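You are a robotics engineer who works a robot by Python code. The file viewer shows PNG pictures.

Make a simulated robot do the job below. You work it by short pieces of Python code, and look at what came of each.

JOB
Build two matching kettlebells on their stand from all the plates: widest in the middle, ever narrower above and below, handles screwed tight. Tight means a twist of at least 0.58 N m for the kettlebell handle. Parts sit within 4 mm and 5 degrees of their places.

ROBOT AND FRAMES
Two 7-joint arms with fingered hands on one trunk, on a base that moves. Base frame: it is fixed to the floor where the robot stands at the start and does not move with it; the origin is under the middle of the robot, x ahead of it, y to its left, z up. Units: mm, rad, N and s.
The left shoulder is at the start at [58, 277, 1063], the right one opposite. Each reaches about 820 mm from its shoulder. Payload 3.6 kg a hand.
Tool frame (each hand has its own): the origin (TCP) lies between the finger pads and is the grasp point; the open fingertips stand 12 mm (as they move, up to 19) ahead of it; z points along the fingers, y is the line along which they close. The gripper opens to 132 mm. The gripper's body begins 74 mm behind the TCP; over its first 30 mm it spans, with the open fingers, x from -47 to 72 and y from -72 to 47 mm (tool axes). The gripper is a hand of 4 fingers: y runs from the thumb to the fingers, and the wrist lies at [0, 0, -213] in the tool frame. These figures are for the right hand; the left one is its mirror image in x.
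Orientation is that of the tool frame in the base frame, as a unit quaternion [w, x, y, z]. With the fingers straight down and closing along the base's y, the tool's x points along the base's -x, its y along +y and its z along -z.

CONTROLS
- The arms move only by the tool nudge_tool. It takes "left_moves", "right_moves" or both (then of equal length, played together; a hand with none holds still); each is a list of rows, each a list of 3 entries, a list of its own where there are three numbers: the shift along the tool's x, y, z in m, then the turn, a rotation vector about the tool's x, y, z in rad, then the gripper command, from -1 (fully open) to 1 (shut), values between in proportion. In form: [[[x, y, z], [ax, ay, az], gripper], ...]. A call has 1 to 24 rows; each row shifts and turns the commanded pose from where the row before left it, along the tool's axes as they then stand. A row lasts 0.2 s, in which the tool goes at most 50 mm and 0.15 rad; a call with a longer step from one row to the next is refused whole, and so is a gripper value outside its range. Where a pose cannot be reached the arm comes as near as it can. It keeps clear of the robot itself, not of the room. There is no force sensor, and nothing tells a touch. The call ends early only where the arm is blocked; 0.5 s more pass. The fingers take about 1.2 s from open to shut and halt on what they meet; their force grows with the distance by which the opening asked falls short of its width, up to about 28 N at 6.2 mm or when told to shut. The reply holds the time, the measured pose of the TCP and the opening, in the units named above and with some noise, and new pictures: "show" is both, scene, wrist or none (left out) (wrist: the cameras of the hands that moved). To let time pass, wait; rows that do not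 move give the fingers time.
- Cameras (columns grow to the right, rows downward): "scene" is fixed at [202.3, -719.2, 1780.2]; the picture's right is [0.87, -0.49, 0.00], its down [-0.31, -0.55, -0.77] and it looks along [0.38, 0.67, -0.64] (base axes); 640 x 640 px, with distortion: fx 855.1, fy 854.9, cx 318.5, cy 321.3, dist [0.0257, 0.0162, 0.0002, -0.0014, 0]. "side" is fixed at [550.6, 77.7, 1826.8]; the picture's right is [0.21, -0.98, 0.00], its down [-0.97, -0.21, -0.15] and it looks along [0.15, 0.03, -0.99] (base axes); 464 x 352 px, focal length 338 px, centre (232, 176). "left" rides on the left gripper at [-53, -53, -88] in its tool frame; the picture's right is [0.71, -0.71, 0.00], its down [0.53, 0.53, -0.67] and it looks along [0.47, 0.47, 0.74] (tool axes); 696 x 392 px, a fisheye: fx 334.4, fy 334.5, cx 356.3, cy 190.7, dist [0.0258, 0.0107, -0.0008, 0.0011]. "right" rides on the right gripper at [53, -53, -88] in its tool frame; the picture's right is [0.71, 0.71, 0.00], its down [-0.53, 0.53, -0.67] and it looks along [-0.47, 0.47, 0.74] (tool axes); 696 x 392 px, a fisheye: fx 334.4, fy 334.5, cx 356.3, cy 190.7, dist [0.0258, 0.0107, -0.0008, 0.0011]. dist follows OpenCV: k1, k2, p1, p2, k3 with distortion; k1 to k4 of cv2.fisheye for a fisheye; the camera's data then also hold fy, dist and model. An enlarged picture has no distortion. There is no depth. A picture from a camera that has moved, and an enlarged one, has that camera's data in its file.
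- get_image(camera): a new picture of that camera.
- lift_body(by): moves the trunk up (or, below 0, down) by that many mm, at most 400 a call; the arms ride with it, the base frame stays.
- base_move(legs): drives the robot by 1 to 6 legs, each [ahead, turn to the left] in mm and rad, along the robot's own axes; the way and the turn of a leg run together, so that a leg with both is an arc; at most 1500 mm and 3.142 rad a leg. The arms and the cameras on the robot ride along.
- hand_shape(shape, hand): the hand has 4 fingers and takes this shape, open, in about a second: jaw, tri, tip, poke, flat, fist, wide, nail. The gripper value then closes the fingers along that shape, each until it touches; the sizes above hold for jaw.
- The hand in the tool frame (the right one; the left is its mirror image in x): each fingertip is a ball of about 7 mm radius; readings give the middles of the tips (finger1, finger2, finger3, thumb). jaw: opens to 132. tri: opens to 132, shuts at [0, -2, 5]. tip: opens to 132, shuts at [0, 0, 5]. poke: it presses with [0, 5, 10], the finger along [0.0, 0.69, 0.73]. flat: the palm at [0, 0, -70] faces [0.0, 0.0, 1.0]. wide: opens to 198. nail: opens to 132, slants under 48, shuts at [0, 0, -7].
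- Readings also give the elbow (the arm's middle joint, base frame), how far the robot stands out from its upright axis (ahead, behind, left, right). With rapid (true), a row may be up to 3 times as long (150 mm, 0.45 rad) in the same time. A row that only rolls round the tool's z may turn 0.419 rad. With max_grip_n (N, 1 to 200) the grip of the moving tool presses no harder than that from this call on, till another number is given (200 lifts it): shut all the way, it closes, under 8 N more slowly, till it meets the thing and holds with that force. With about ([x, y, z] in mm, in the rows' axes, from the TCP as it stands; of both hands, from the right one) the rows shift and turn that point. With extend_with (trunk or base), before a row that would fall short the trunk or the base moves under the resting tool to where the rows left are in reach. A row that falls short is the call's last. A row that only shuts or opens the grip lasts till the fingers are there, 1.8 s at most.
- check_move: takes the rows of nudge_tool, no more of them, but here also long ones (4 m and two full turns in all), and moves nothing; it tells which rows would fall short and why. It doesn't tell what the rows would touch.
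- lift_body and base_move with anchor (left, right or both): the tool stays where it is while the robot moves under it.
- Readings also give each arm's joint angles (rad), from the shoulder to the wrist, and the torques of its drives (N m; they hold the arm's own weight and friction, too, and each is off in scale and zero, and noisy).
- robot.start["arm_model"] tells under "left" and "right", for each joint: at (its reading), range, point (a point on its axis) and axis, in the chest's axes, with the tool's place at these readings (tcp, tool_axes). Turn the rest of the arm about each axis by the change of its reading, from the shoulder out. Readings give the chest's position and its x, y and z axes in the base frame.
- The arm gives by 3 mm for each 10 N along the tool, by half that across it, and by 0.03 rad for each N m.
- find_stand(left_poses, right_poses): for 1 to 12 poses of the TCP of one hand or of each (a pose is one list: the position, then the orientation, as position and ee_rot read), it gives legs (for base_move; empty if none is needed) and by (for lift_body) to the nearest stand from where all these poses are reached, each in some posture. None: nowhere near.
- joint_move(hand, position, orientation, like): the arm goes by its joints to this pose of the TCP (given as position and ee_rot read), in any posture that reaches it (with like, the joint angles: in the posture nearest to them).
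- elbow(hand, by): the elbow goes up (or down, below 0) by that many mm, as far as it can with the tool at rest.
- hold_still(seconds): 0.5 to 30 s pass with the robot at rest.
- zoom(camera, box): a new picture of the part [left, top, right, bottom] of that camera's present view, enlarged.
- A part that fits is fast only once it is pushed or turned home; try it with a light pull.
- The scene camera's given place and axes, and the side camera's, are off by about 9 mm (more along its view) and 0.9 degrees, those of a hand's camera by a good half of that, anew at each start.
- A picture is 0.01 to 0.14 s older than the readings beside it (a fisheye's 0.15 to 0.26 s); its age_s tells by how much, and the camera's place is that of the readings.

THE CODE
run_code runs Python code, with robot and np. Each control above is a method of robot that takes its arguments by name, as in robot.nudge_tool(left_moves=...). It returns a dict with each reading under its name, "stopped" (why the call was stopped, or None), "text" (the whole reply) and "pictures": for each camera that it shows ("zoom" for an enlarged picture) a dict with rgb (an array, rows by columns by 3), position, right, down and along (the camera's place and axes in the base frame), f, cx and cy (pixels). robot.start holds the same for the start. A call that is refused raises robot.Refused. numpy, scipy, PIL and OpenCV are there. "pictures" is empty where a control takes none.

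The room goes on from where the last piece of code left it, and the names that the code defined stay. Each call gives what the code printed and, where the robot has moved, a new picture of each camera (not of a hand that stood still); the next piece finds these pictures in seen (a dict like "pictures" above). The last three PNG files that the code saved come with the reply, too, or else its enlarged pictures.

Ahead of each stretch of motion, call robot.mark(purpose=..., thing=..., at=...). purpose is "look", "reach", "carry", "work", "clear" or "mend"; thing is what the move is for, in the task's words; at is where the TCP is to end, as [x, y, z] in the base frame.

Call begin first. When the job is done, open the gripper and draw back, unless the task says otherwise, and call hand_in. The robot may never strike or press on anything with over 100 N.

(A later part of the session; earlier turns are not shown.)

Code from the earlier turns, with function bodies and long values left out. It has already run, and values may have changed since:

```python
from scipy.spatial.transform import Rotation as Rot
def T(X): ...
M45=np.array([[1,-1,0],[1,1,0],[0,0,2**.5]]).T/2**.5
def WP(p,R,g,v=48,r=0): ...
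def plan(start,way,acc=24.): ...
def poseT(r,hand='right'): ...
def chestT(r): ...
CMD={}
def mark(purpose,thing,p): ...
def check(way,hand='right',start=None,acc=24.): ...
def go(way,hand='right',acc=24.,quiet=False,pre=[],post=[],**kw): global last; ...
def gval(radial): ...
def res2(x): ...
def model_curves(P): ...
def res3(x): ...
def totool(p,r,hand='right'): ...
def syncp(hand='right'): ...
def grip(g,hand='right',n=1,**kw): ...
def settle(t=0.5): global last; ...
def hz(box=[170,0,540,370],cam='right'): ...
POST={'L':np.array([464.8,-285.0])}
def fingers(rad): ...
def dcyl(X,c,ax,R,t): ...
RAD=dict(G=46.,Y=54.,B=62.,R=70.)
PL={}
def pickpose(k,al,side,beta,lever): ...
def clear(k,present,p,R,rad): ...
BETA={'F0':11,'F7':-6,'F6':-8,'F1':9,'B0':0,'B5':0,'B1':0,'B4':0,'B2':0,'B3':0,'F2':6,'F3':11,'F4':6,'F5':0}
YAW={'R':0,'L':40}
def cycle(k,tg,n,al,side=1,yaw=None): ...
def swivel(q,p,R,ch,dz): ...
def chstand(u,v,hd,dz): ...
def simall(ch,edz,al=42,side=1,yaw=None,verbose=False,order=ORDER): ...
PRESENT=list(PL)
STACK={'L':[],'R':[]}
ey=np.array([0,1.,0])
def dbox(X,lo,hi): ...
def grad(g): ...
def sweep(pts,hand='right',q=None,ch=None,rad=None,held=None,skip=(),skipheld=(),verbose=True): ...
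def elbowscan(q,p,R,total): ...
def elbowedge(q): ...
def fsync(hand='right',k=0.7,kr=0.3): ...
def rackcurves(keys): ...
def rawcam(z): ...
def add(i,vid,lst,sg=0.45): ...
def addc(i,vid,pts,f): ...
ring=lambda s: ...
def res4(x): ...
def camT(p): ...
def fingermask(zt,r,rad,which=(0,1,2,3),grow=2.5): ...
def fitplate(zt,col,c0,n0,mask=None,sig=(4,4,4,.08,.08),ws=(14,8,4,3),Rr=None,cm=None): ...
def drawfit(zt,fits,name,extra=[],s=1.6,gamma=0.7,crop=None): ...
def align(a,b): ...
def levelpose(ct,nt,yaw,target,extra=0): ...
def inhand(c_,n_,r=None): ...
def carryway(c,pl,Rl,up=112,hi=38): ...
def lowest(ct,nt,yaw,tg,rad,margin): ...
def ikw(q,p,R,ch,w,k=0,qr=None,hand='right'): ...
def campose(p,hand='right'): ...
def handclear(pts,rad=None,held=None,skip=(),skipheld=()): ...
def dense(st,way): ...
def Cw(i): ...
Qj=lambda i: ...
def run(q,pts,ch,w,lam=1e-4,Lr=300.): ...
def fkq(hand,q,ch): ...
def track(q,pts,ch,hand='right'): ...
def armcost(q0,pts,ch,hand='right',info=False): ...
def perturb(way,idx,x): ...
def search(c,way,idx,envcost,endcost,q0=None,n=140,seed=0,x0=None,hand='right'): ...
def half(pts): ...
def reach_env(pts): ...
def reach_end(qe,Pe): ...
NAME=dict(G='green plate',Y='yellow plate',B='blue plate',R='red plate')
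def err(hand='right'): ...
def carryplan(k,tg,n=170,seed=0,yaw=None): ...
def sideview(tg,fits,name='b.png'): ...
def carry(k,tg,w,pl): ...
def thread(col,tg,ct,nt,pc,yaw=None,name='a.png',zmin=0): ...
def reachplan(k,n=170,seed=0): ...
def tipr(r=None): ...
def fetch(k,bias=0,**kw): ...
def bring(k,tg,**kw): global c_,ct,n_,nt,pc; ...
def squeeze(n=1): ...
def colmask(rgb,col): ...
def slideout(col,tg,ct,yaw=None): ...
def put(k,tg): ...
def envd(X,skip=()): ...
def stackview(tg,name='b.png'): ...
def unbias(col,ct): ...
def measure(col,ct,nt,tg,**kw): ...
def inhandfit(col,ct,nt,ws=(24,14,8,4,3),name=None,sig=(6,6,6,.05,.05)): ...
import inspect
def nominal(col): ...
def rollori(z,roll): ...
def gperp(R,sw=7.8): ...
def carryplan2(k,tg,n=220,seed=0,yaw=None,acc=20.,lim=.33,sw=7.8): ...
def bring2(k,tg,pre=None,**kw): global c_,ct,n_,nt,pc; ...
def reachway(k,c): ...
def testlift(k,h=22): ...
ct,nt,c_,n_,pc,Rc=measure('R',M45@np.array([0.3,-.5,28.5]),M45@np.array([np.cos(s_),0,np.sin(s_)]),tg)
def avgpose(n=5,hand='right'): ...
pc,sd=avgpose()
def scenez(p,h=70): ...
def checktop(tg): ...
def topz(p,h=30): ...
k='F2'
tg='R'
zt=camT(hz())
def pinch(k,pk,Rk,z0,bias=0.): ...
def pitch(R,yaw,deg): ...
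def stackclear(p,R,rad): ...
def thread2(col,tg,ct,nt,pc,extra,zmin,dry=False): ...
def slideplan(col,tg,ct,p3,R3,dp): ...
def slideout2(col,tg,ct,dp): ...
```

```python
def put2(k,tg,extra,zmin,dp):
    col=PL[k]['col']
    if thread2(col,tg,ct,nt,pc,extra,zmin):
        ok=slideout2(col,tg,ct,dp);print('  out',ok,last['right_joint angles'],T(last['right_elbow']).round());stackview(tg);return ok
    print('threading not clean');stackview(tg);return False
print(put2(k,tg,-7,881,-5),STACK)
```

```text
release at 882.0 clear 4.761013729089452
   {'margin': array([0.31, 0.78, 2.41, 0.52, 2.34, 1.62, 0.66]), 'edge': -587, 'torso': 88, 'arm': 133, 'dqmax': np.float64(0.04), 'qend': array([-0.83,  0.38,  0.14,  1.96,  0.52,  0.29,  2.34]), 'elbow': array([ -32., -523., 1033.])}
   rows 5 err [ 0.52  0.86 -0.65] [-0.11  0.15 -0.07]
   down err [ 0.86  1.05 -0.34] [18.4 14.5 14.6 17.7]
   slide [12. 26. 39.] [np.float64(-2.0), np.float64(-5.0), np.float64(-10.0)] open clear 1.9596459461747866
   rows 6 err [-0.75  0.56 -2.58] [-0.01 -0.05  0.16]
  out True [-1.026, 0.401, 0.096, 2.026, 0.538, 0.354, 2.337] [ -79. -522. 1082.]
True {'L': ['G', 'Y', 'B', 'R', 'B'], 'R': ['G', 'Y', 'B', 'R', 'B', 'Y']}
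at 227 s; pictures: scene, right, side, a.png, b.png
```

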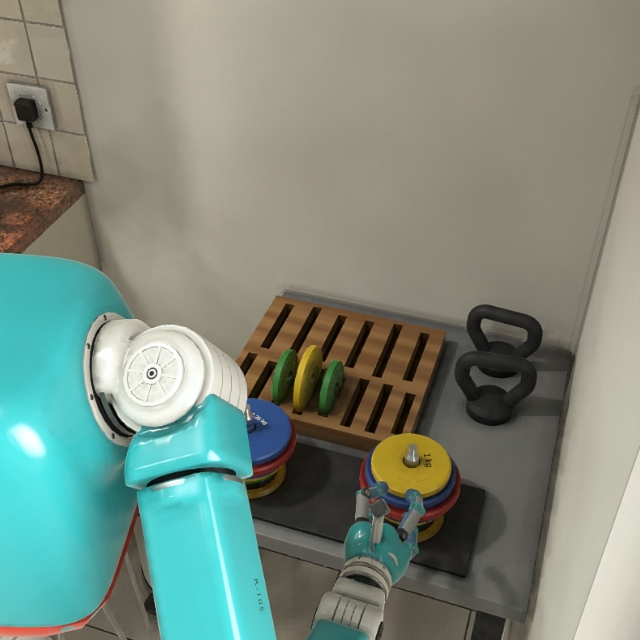

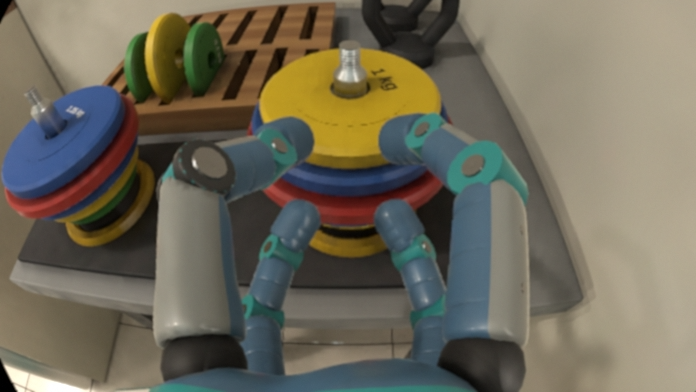

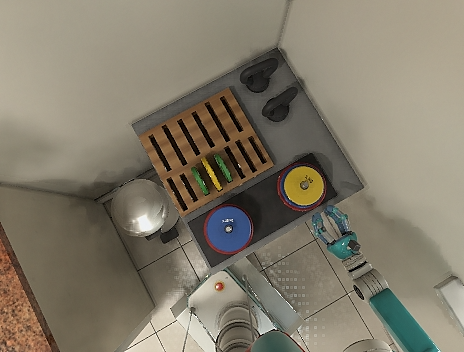

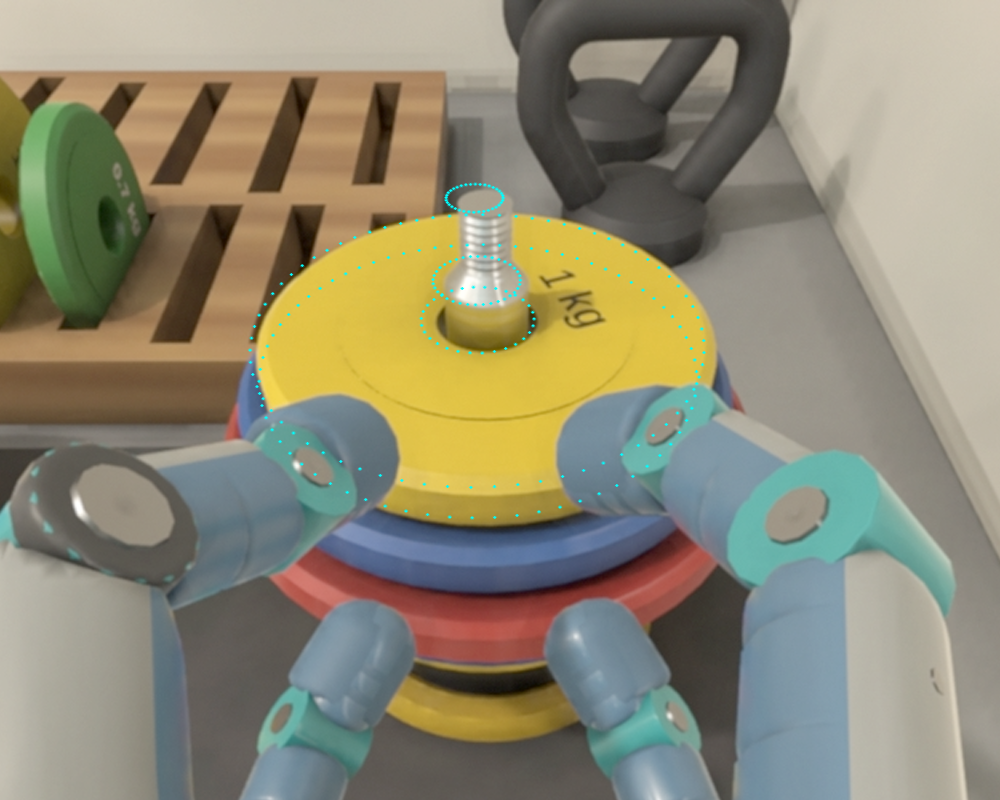

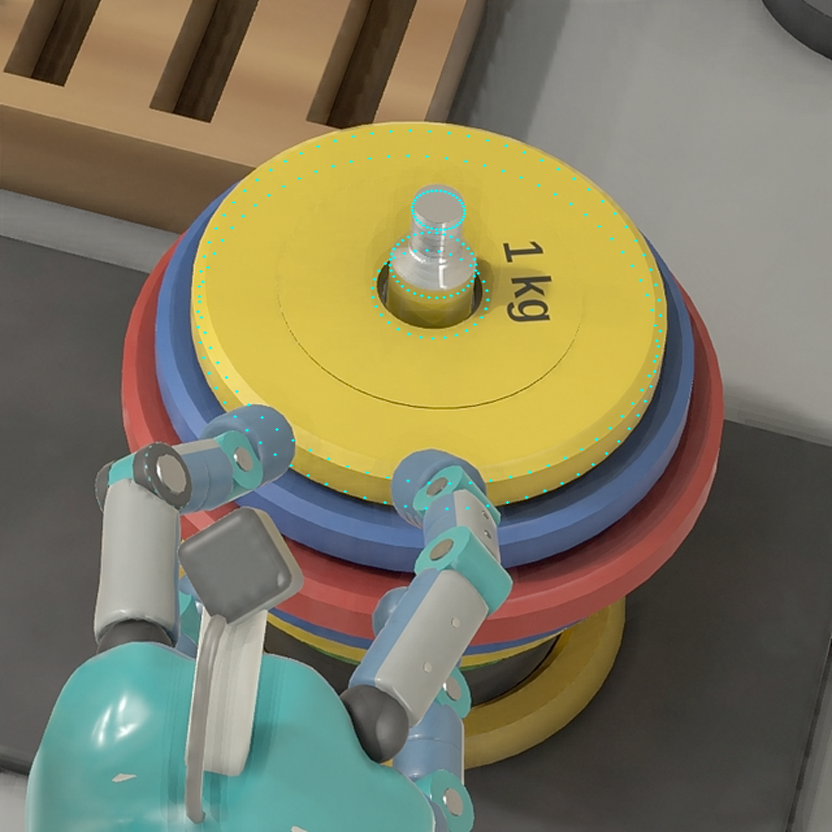

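```python
k='F3';tg='R';ok=fetch(k);print(ok)
if ok and 13<tipr().mean()<20: print(bring2(k,tg,lim=.5,sw=0))
```

```text
15 rows: every row is in reach
  cost 12.2 [ 1.02  0.34 -0.93 -0.44 -1.2   0.22 -0.25  0.9   0.11 -0.71 -1.21  0.16  0.33 -0.35 -0.62 -0.77  0.32 -0.19] 
   {'margin': array([0.16, 0.77, 2.16, 0.24, 2.02, 0.74, 0.7 ]), 'edge': -683, 'torso': 82, 'arm': 126, 'dqmax': np.float64(0.2), 'qend': array([ 0.24,  0.97, -0.41,  1.89,  0.84, -1.22,  1.58]), 'elbow': array([ 308., -596., 1065.])}
  sweep bad 0 elbow edge v -683 end elbow [ 308. -595. 1065.] jmargin 0.16 1 hand-stackR:12@1 hand-F4:19@14 hand-postR:23@2 hand-F3:25@14 hand-stackL:57@14 hand-F5:60@14
   rows 15 err [-1.2   0.64  1.43] [-0.18 -0.24 -0.19]
   pre err [-0.41 -0.26  1.46] [0.223, 0.967, -0.389, 1.909, 0.831, -1.237, 1.574]
   rows 4 err [ 1.03  0.41 -0.18] [-0.19 -0.01 -0.17]
   at plate err [ 1.55  0.05 -1.03]
   rows 2 err [ 0.63 -2.31 -2.08] [-0.5  -0.02 -0.39]
   t 234.0 [15.5 17.  16.6 16.1] 24.2 [3.9, 5.4, 5.5, 3.0]
True
18 rows: every row is in reach
  cost 9.9
   {'margin': array([0.25, 0.87, 2.11, 0.26, 1.89, 0.8 , 0.83]), 'edge': -685, 'torso': 100, 'arm': 109, 'dqmax': np.float64(0.21), 'qend': array([-0.85,  0.47,  0.07,  1.97,  0.72,  0.49,  2.17]), 'elbow': array([ -29., -544., 1050.])}
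  sweep bad 0 elbow edge v -684 end elbow [ -29. -545. 1050.] jmargin 0.25 1 hand-postR:17@14 hand-stackR:18@14 plate-F4:21@0 plate-postR:44@14 plate-stackR:48@14 plate-F5:64@0
   rows 18 err [-1.54 -0.44  0.  ] [-0.1   0.32 -0.06]
  tips [15.5 16.1 16.3 14.4] 24.4 [-0.86, 0.466, 0.08, 1.979, 0.733, 0.475, 2.159]
  plate [ 461.19 -534.7   912.99] normal [-0.97  0.26] in hand [-1.48 -1.79 28.28] [-0.17  1.1 ] (191, 0.51, array([0.2, 0.2, 0.2]), array([0.2, 0.2])) cam err [-1.42 -2.13 -0.05]
True
at 239 s; pictures: scene, right, side, a.png, b.png
```

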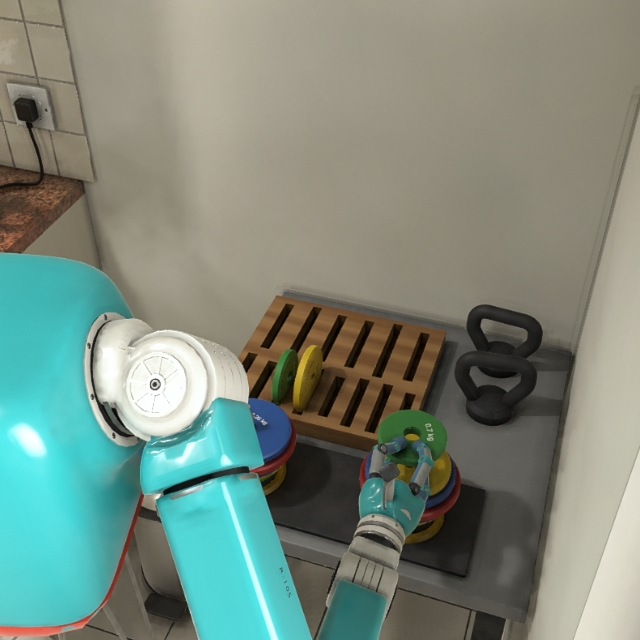

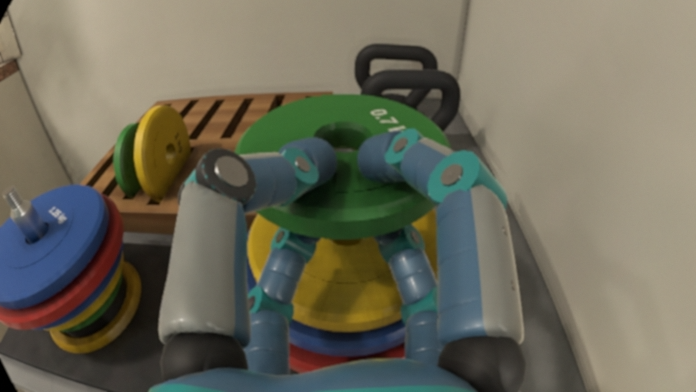

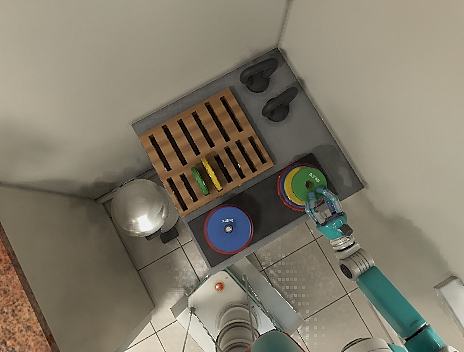

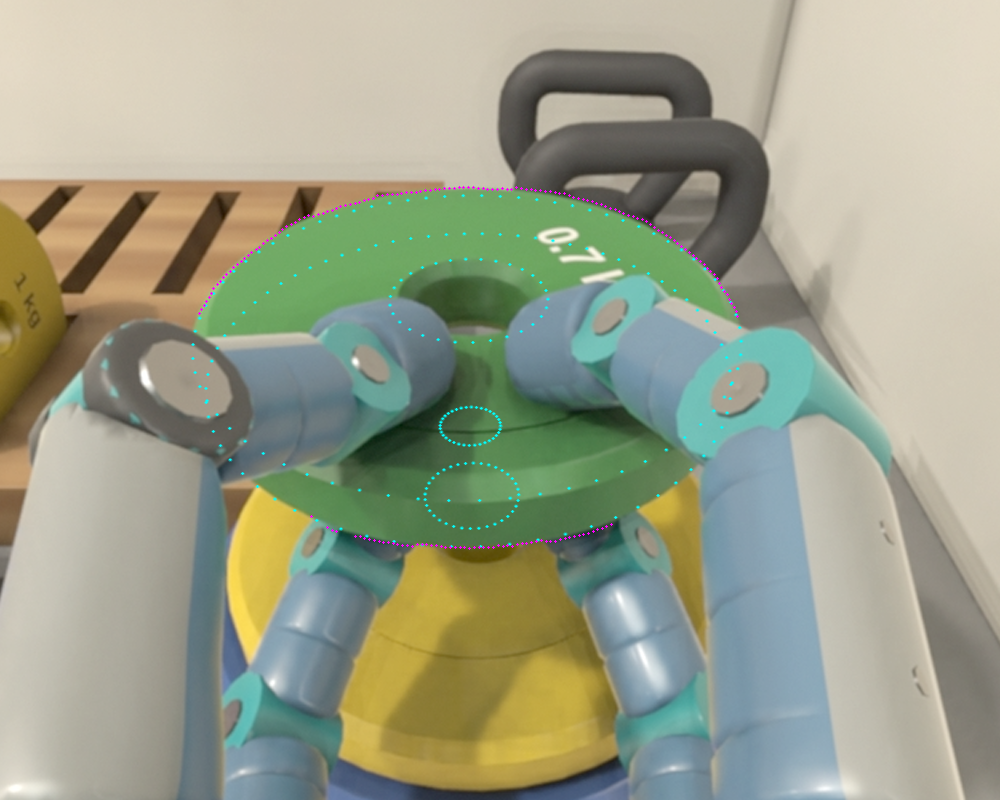

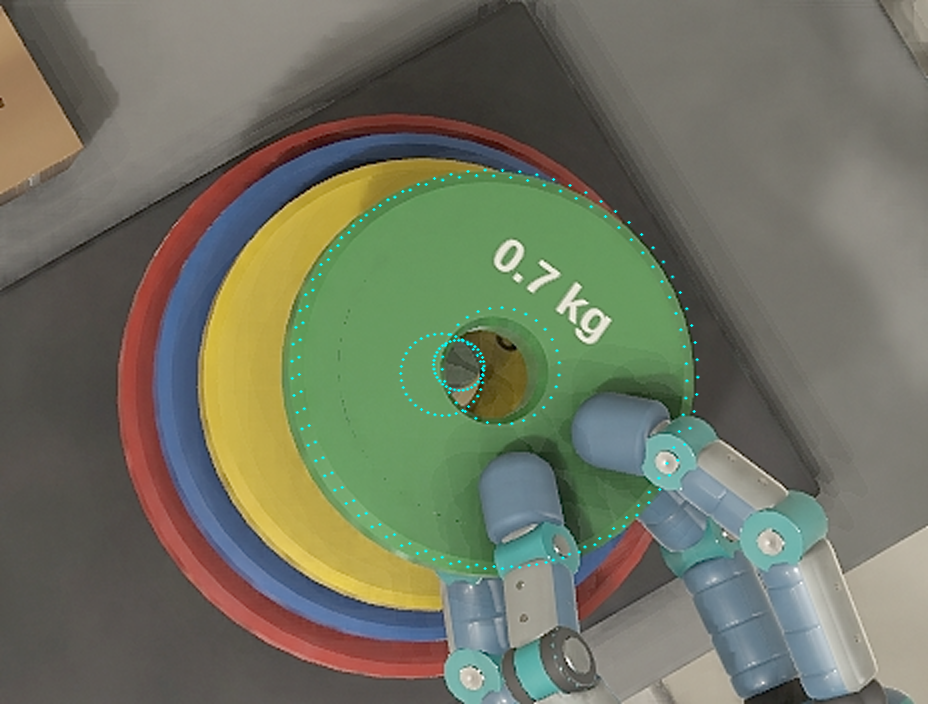

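```python
for ex in(-8,-11,-14):
    w=thread2('G',tg,ct,nt,pc,ex,878,dry=True);w2=slideplan('G',tg,ct,w[-1]['p'],w[-1]['R'],-4)
    print(armcost(np.array(last['right_joint angles']),plan(CMD['right'],w)+plan(w[-1],w2),chestT(last),info=True))
```

```text
release at 891.0 clear 4.412611644235909
   slide [ 9. 20. 31.] [np.float64(0.0), np.float64(-3.0), np.float64(-7.0)] open clear 1.2653362176885388
{'margin': array([0.11, 0.83, 2.42, 0.43, 2.07, 1.57, 0.85]), 'edge': -610, 'torso': 93, 'arm': 139, 'dqmax': np.float64(0.05), 'qend': array([-1.04,  0.47,  0.09,  2.09,  0.78,  0.32,  2.14]), 'elbow': array([ -72., -540., 1094.])}
  release at 888.0 clear 4.373890779400385
   slide [ 9. 20. 31.] [np.float64(1.0), np.float64(-2.0), np.float64(-6.0)] open clear 1.170641634306934
{'margin': array([0.1 , 0.8 , 2.38, 0.39, 2.05, 1.57, 0.85]), 'edge': -610, 'torso': 89, 'arm': 139, 'dqmax': np.float64(0.06), 'qend': array([-1.05,  0.45,  0.13,  2.12,  0.8 ,  0.22,  2.12]), 'elbow': array([ -75., -535., 1095.])}
  release at 885.0 clear 4.097444959152307
   slide [ 9. 20. 31.] [np.float64(1.0), np.float64(-1.0), np.float64(-4.0)] open clear 0.695327325639223
{'margin': array([0.1 , 0.77, 2.34, 0.35, 2.04, 1.57, 0.85]), 'edge': -609, 'torso': 85, 'arm': 140, 'dqmax': np.float64(0.06), 'qend': array([-1.05,  0.42,  0.16,  2.16,  0.82,  0.12,  2.1 ]), 'elbow': array([ -79., -529., 1094.])}
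at 239 s; pictures: none, as the robot has not moved
```

```python
print(put2(k,tg,-11,886,-4),STACK)
```

```text
release at 888.0 clear 4.373890779400385
   {'margin': array([0.28, 0.82, 2.41, 0.46, 2.06, 1.56, 0.84]), 'edge': -610, 'torso': 94, 'arm': 140, 'dqmax': np.float64(0.06), 'qend': array([-0.86,  0.42,  0.16,  2.05,  0.8 ,  0.16,  2.1 ]), 'elbow': array([ -37., -533., 1047.])}
   rows 7 err [-0.32  2.87 -0.57] [-0.05  0.1  -0.09]
   down err [0.46 1.8  0.01] [15.5 16.1 16.3 14. ]
   slide [ 9. 20. 31.] [np.float64(1.0), np.float64(-2.0), np.float64(-6.0)] open clear 1.1781187473964554
   rows 6 err [-0.47  2.74 -0.48] [ 0.16 -0.18  0.03]
  out True [-1.051, 0.445, 0.124, 2.131, 0.815, 0.223, 2.105] [ -75. -535. 1094.]
True {'L': ['G', 'Y', 'B', 'R', 'B'], 'R': ['G', 'Y', 'B', 'R', 'B', 'Y', 'G']}
at 244 s; pictures: scene, right, side, a.png, b.png
```

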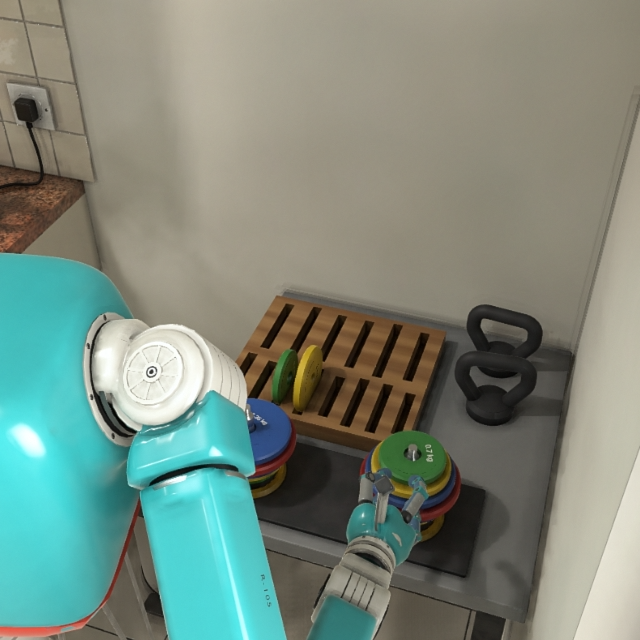

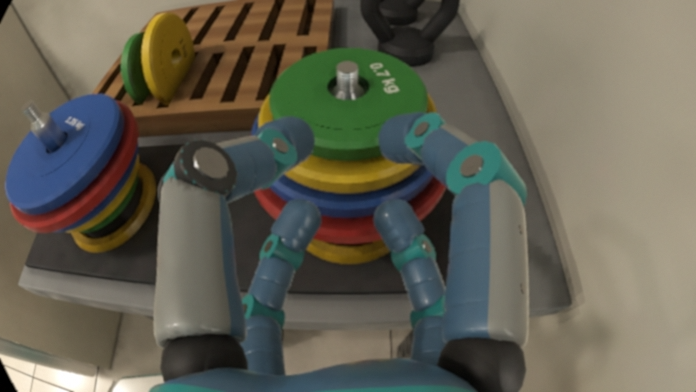

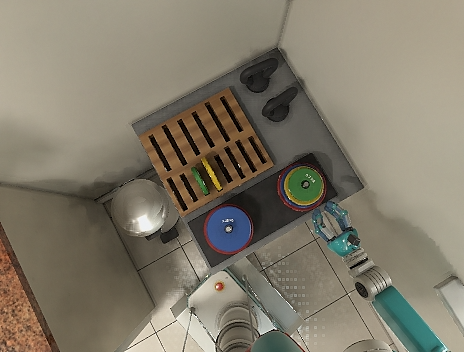

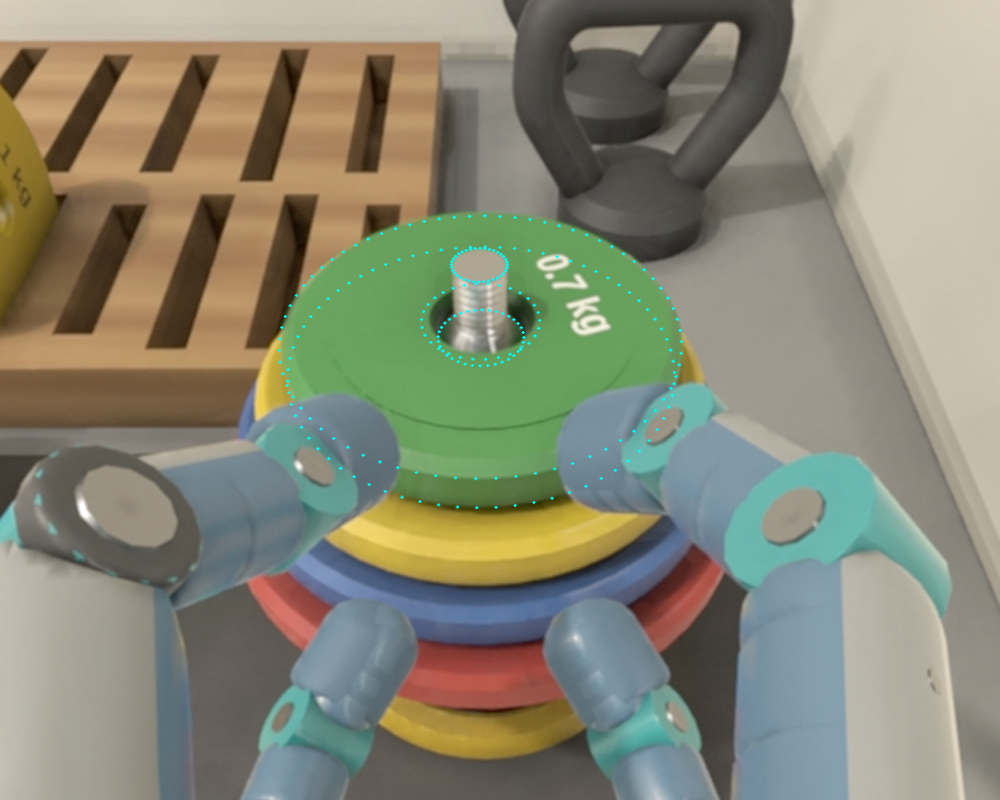

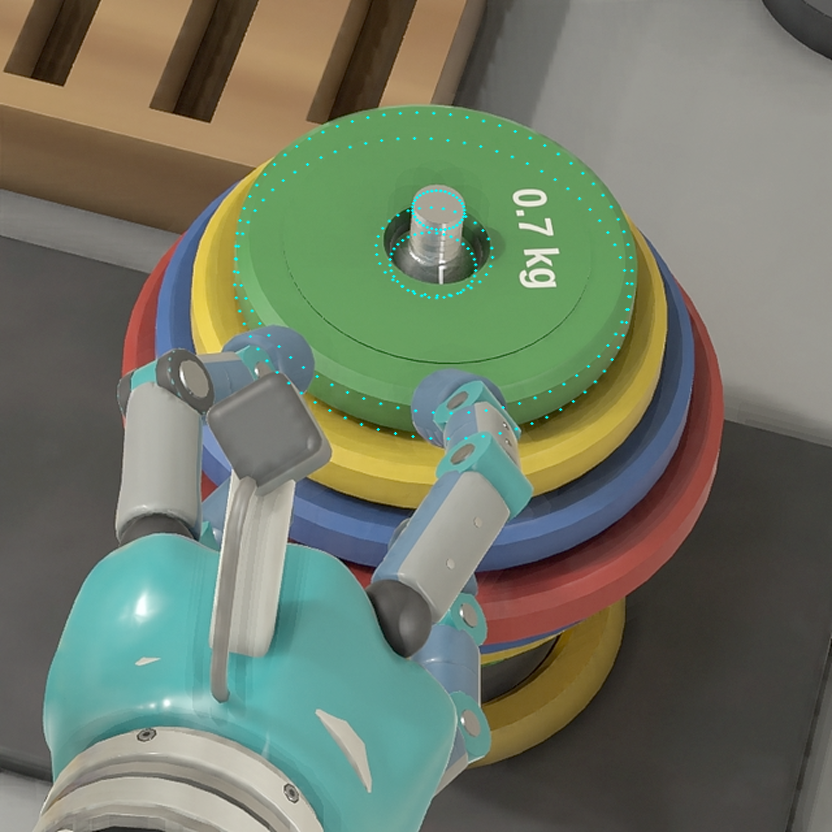

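```python
k='F4';tg='L';ok=fetch(k);print(ok)
if ok and 13<tipr().mean()<20: print(bring2(k,tg,lim=.45,sw=0))
```

```text
15 rows: every row is in reach
  cost 12.6 [ 0.78  0.61  0.35 -0.58 -0.56  0.07 -0.24  0.78  0.02  0.   -0.97 -0.98 -0.61 -0.22  0.18  0.09 -0.01  0.27] 
   {'margin': array([0.14, 0.68, 2.25, 0.19, 2.07, 0.46, 0.97]), 'edge': -641, 'torso': 68, 'arm': 118, 'dqmax': np.float64(0.21), 'qend': array([ 0.28,  0.72, -0.32,  1.95,  0.61, -1.54,  1.57]), 'elbow': array([ 316., -537., 1016.])}
  sweep bad 0 elbow edge v -640 end elbow [ 316. -537. 1016.] jmargin 0.14 1 hand-stackR:11@1 hand-F4:26@14 hand-postR:31@3 hand-F5:45@14 hand-stackL:54@14 hand-postL:60@9
   rows 15 err [ 1.25  2.53 -0.55] [-0.33  0.02 -0.28]
   pre err [ 1.3   1.63 -0.5 ] [0.281, 0.707, -0.316, 1.946, 0.592, -1.552, 1.567]
   rows 4 err [ 3.31  0.07 -0.04] [-0.42  0.01 -0.39]
   at plate err [ 3.38 -0.82 -0.58]
   rows 2 err [ 2.97 -0.03 -0.14] [-0.42  0.01 -0.39]
   t 250.6 [16.6 16.2 16.2 15.6] 25.1 [3.6, 2.1, 5.2, 3.6]
True
17 rows: every row is in reach
  cost 12.5
   {'margin': array([0.52, 0.41, 2.21, 0.27, 0.94, 0.43, 1.35]), 'edge': -618, 'torso': 34, 'arm': 101, 'dqmax': np.float64(0.25), 'qend': array([-0.63,  0.01,  0.17,  2.03,  1.92, -0.8 ,  0.56]), 'elbow': array([  -2., -412.,  973.])}
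  sweep bad 0 elbow edge v -618 end elbow [  -2. -417.  973.] jmargin 0.27 4 hand-postL:17@13 plate-F5:24@0 hand-stackL:30@13 plate-postL:51@13 plate-stackL:63@13 plate-rack:85@0
   rows 17 err [0.32 0.96 1.2 ] [-0.3   0.16  0.1 ]
  tips [16.1 16.2 16.2 15.3] 24.4 [-0.637, 0.01, 0.175, 2.037, 1.925, -0.808, 0.559]
  plate [ 462.98 -283.63  915.69] normal [-1.64 -1.29] in hand [-1.26 -4.8  30.07] [0.15 0.57] (226, 0.05, array([0.2, 0.1, 0.1]), array([0.1, 0.1])) cam err [ 1.47 -1.44  2.07]
True
at 256 s; pictures: scene, right, side, a.png, b.png
```

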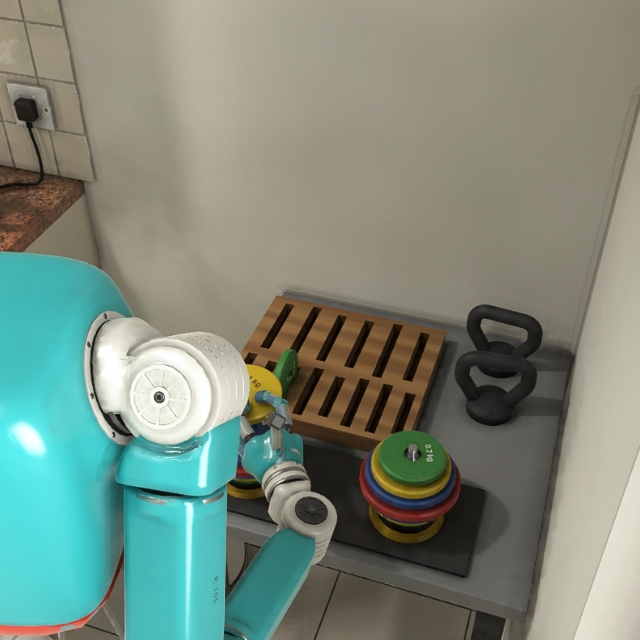

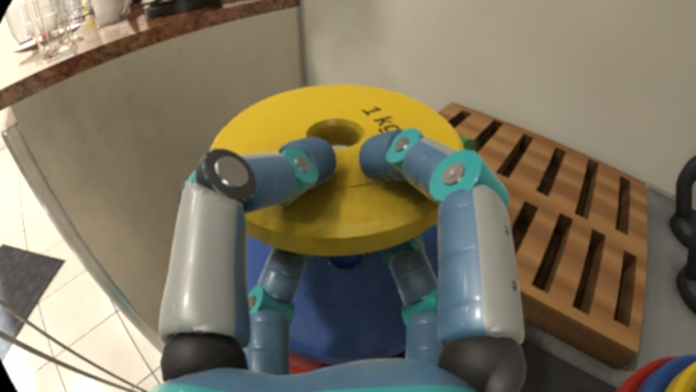

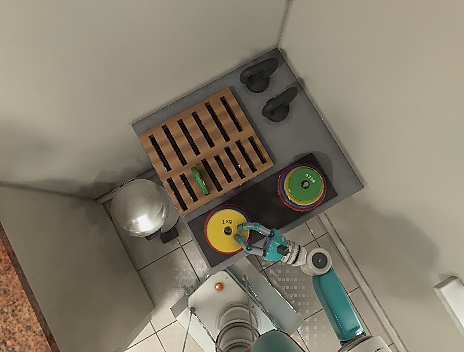

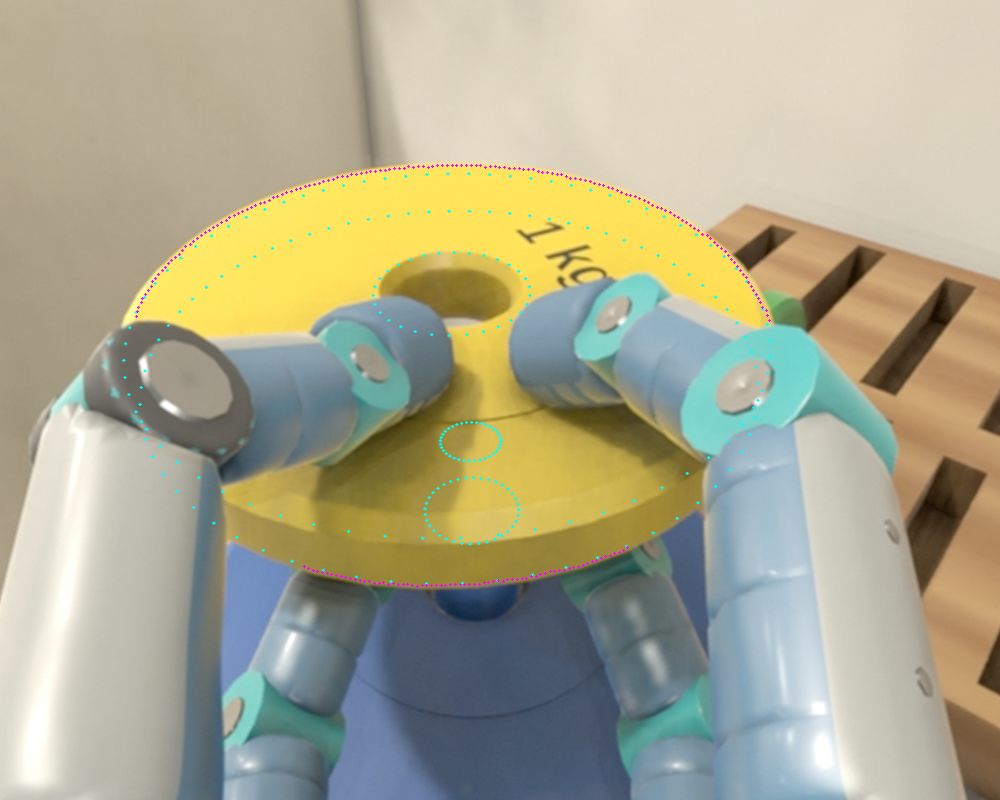

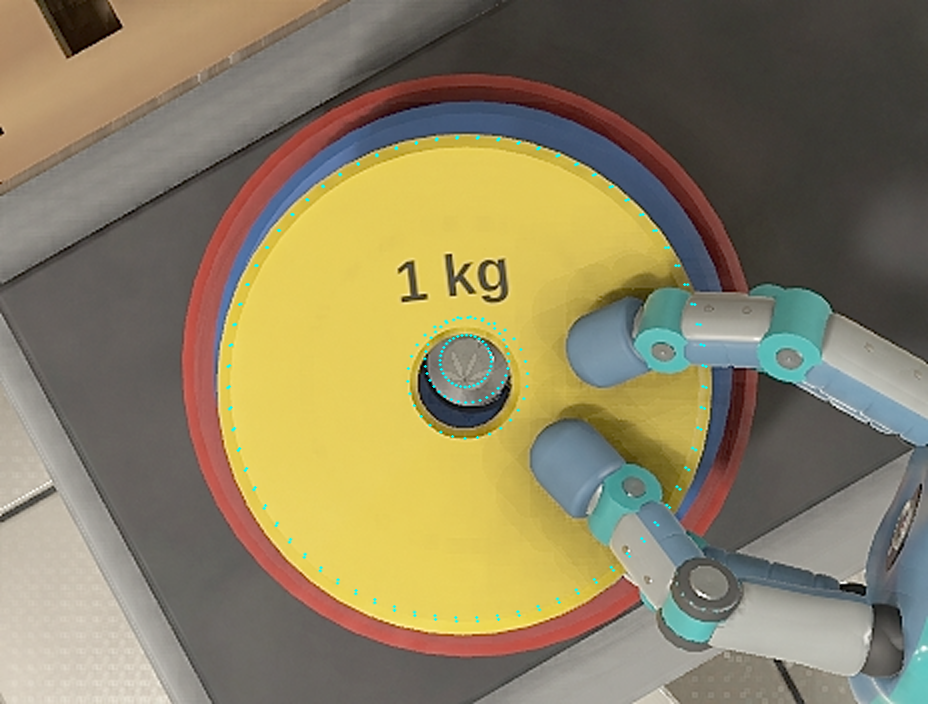

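```python
for ex,dp in((-7,-5),(-5,0)):
    w=thread2('Y',tg,ct,nt,pc,ex,881,dry=True);w2=slideplan('Y',tg,ct,w[-1]['p'],w[-1]['R'],dp)
    print(armcost(np.array(last['right_joint angles']),plan(CMD['right'],w)+plan(w[-1],w2),chestT(last),info=True))
    check(w+w2)
```

```text
release at 881.0 clear 6.658039983480872
   slide [11. 25. 38.] [np.float64(-4.0), np.float64(-6.0), np.float64(-11.0)] open clear 3.843998670823952
{'margin': array([0.36, 0.43, 2.38, 0.42, 0.97, 1.22, 2.2 ]), 'edge': -511, 'torso': 37, 'arm': 102, 'dqmax': np.float64(0.06), 'qend': array([-0.79,  0.14,  0.19,  2.09,  1.81, -0.76,  0.7 ]), 'elbow': array([ -39., -452., 1007.])}
10 rows: every row is in reach
  release at 881.0 clear 4.359989197558711
   slide [11. 25. 38.] [np.float64(0.0), np.float64(-3.0), np.float64(-9.0)] open clear 1.5816008004619313
{'margin': array([0.4 , 0.43, 2.33, 0.47, 0.89, 1.13, 2.34]), 'edge': -488, 'torso': 37, 'arm': 99, 'dqmax': np.float64(0.04), 'qend': array([-0.75,  0.06,  0.24,  2.  ,  1.97, -0.88,  0.52]), 'elbow': array([ -33., -430.,  996.])}
9 rows: every row is in reach
at 256 s; pictures: scene, side
```

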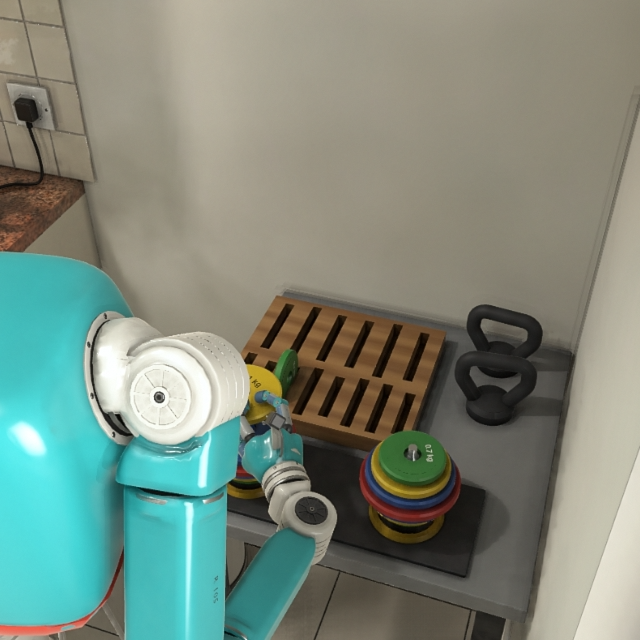

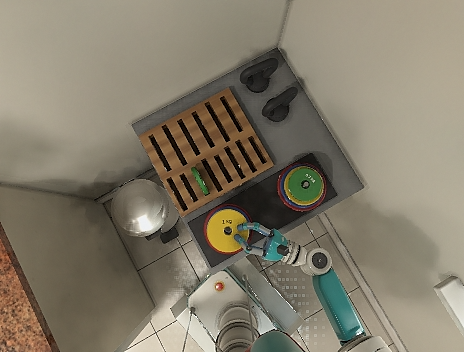

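```python
print(put2(k,tg,-7,881,-5),STACK)
```

```text
release at 881.0 clear 6.658039983480872
   {'margin': array([0.51, 0.43, 2.4 , 0.45, 0.97, 1.23, 2.29]), 'edge': -489, 'torso': 37, 'arm': 102, 'dqmax': np.float64(0.04), 'qend': array([-0.63,  0.09,  0.12,  2.03,  1.75, -0.7 ,  0.71]), 'elbow': array([   2., -434.,  974.])}
   rows 6 err [-1.67  0.61 -0.62] [-0.03  0.1  -0.2 ]
   down err [-0.75  0.01 -0.81] [15.3 16.2 16.2 14.7]
   slide [11. 25. 38.] [np.float64(-3.0), np.float64(-6.0), np.float64(-11.0)] open clear 3.4523077315550346
   rows 6 err [-0.22  2.5  -1.41] [-0.22 -0.15  0.04]
  out True [-0.792, 0.134, 0.183, 2.096, 1.808, -0.759, 0.693] [ -40. -451. 1010.]
True {'L': ['G', 'Y', 'B', 'R', 'B', 'Y'], 'R': ['G', 'Y', 'B', 'R', 'B', 'Y', 'G']}
at 261 s; pictures: scene, right, side, a.png, b.png
```

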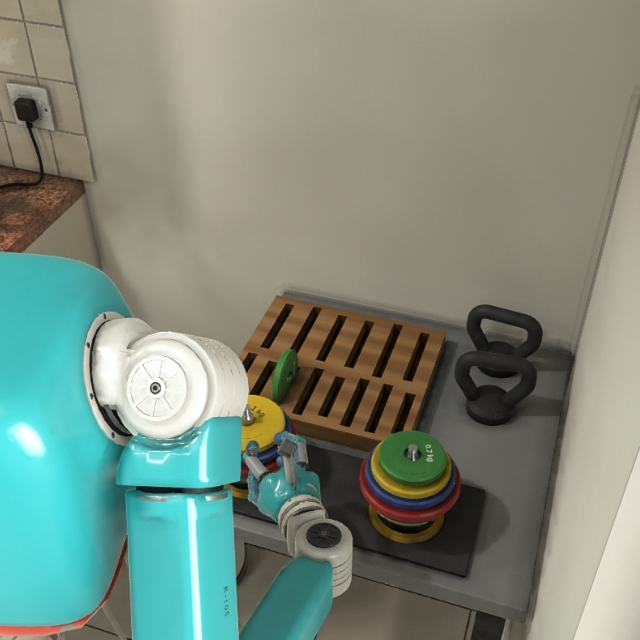

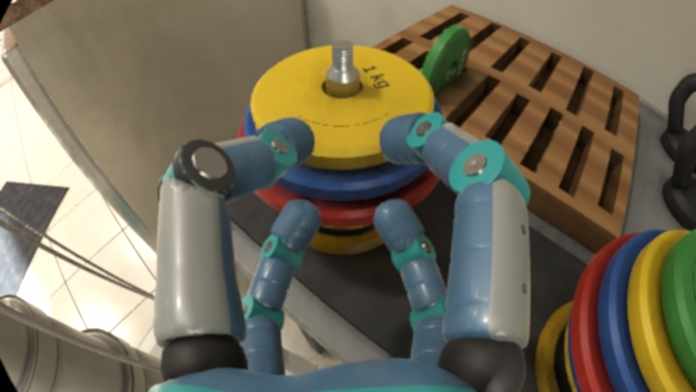

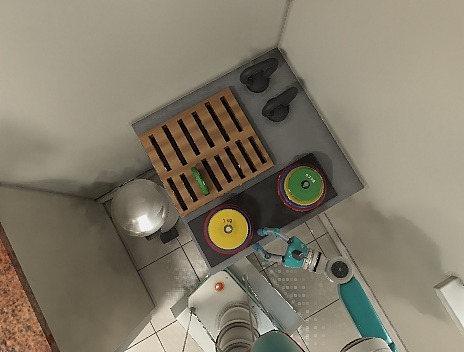

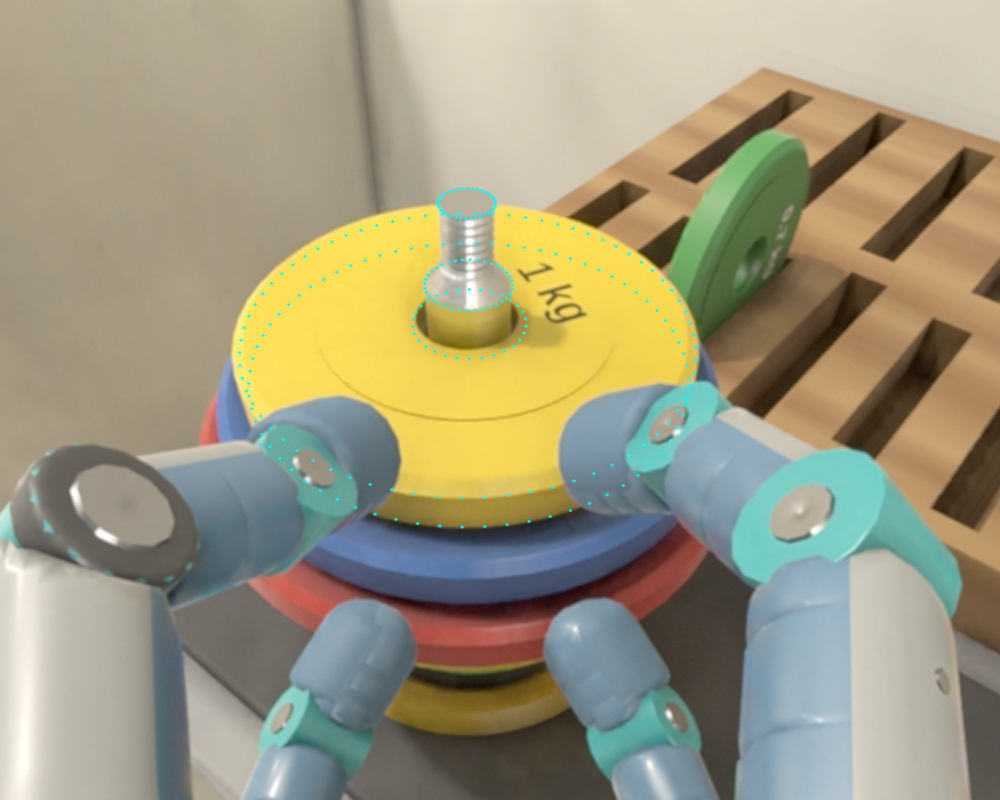

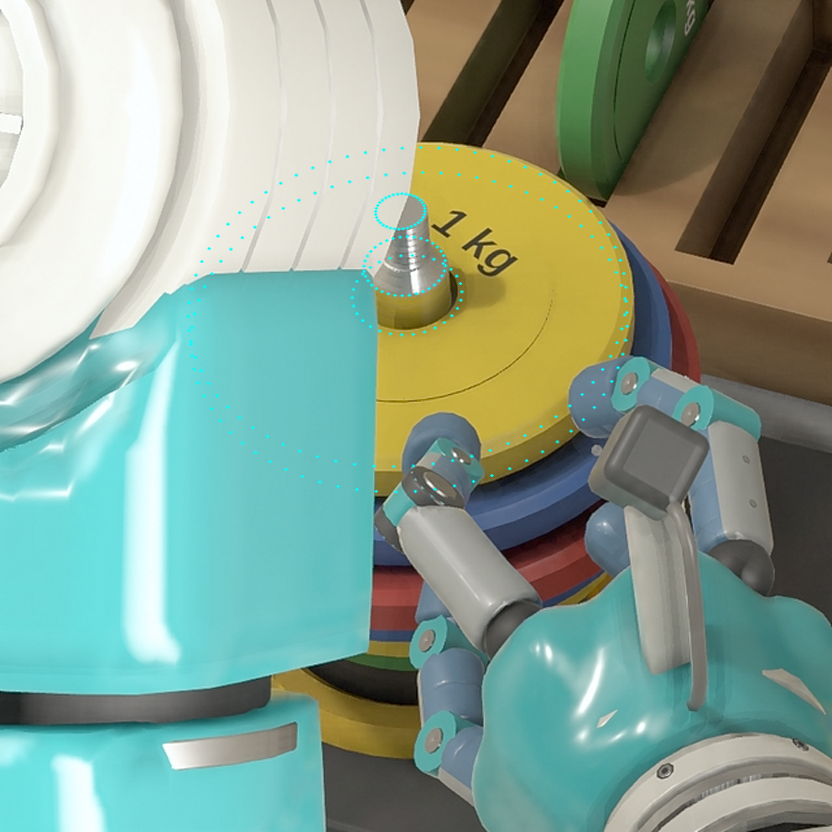

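```python
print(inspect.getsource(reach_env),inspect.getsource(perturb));
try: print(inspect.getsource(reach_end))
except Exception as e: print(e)
k='F5';tg='L';BETA['F5']=4
RP=reachplan(k,n=260)
for x in RP[0]: print(x['p'].round(),x['R'][:,2].round(2))
```

```text
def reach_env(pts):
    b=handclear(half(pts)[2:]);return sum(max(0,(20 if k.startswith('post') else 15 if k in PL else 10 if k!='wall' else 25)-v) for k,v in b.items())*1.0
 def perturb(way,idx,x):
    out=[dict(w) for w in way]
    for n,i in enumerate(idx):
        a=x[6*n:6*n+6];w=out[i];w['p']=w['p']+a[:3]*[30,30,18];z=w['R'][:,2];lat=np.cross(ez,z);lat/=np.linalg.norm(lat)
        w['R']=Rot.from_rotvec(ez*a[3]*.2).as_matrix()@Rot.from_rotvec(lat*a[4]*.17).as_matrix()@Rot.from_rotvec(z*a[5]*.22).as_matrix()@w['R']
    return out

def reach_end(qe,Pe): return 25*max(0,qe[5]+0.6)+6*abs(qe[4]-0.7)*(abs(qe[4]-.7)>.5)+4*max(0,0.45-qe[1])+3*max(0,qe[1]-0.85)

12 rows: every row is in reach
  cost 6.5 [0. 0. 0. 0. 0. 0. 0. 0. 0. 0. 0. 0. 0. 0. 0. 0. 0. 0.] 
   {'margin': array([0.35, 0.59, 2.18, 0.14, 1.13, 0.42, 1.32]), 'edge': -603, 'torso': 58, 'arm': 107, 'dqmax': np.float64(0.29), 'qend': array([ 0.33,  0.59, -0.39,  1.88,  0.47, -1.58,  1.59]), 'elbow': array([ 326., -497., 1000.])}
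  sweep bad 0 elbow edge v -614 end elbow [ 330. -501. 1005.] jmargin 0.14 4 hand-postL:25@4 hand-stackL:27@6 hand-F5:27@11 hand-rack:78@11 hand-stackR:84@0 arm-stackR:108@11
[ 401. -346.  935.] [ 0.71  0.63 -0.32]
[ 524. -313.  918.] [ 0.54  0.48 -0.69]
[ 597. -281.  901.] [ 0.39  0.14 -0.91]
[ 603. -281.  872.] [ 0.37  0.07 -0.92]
at 261 s; pictures: scene, side
```

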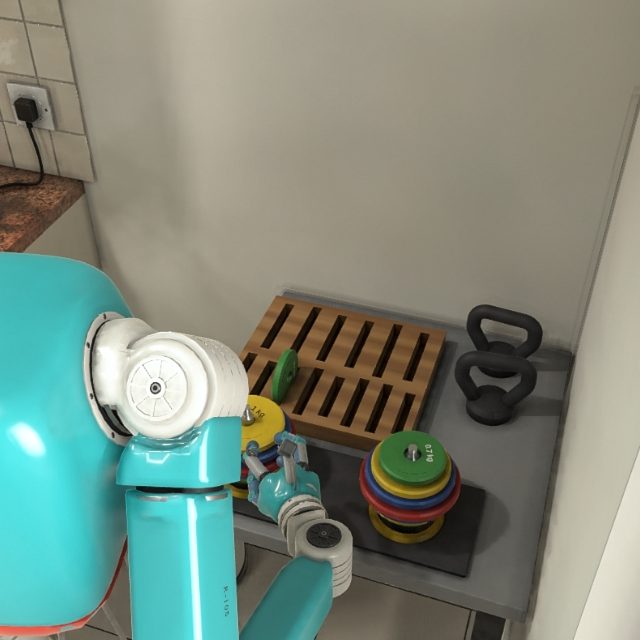

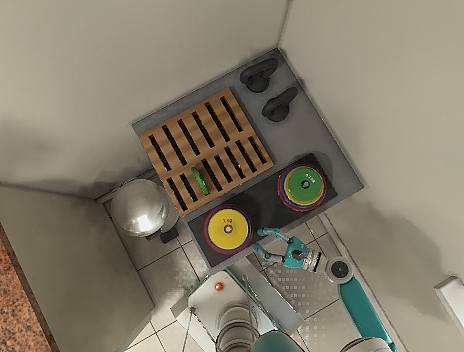

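```python
ok=fetch(k,n=260);print(ok)
if ok:
    PRESENT.remove(k);CP=carryplan2(k,tg,lim=.55,sw=0,n=320);print(CP[-1])
    w,ct,nt,pl,good=CP
```

```text
12 rows: every row is in reach
  cost 6.5 [0. 0. 0. 0. 0. 0. 0. 0. 0. 0. 0. 0. 0. 0. 0. 0. 0. 0.] 
   {'margin': array([0.35, 0.59, 2.18, 0.14, 1.13, 0.42, 1.32]), 'edge': -603, 'torso': 58, 'arm': 107, 'dqmax': np.float64(0.29), 'qend': array([ 0.33,  0.59, -0.39,  1.88,  0.47, -1.58,  1.59]), 'elbow': array([ 326., -497., 1000.])}
  sweep bad 0 elbow edge v -614 end elbow [ 330. -501. 1005.] jmargin 0.14 4 hand-postL:25@4 hand-stackL:27@6 hand-F5:27@11 hand-rack:78@11 hand-stackR:84@0 arm-stackR:108@11
   rows 12 err [-0.79  2.92 -0.94] [-0.25 -0.17  0.03]
   pre err [-1.09  2.8  -0.72] [0.323, 0.553, -0.365, 1.892, 0.431, -1.606, 1.571]
   rows 4 err [ 1.45 -0.78 -0.55] [-0.12 -0.26 -0.03]
   at plate err [ 1.12 -1.35 -0.17]
   rows 2 err [ 1.59 -0.77 -0.35] [-0.12 -0.26 -0.03]
   t 267.1 [18.8 13.8 14.6 18. ] 28.8 [2.6, 4.3, 1.4, 2.9]
True
16 rows: every row is in reach
  cost 12.5
   {'margin': array([0.52, 0.41, 2.17, 0.18, 0.94, 0.41, 1.26]), 'edge': -574, 'torso': 34, 'arm': 94, 'dqmax': np.float64(0.29), 'qend': array([-0.63,  0.01,  0.17,  2.03,  1.92, -0.81,  0.56]), 'elbow': array([  -1., -412.,  972.])}
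  sweep bad 0 elbow edge v -574 end elbow [  -2. -419.  973.] jmargin 0.18 4 hand-postL:17@12 hand-stackL:18@12 plate-postL:44@12 plate-stackL:48@12 plate-rack:72@0 hand-stackR:101@12
True
at 267 s; pictures: scene, right, side, a.png
```

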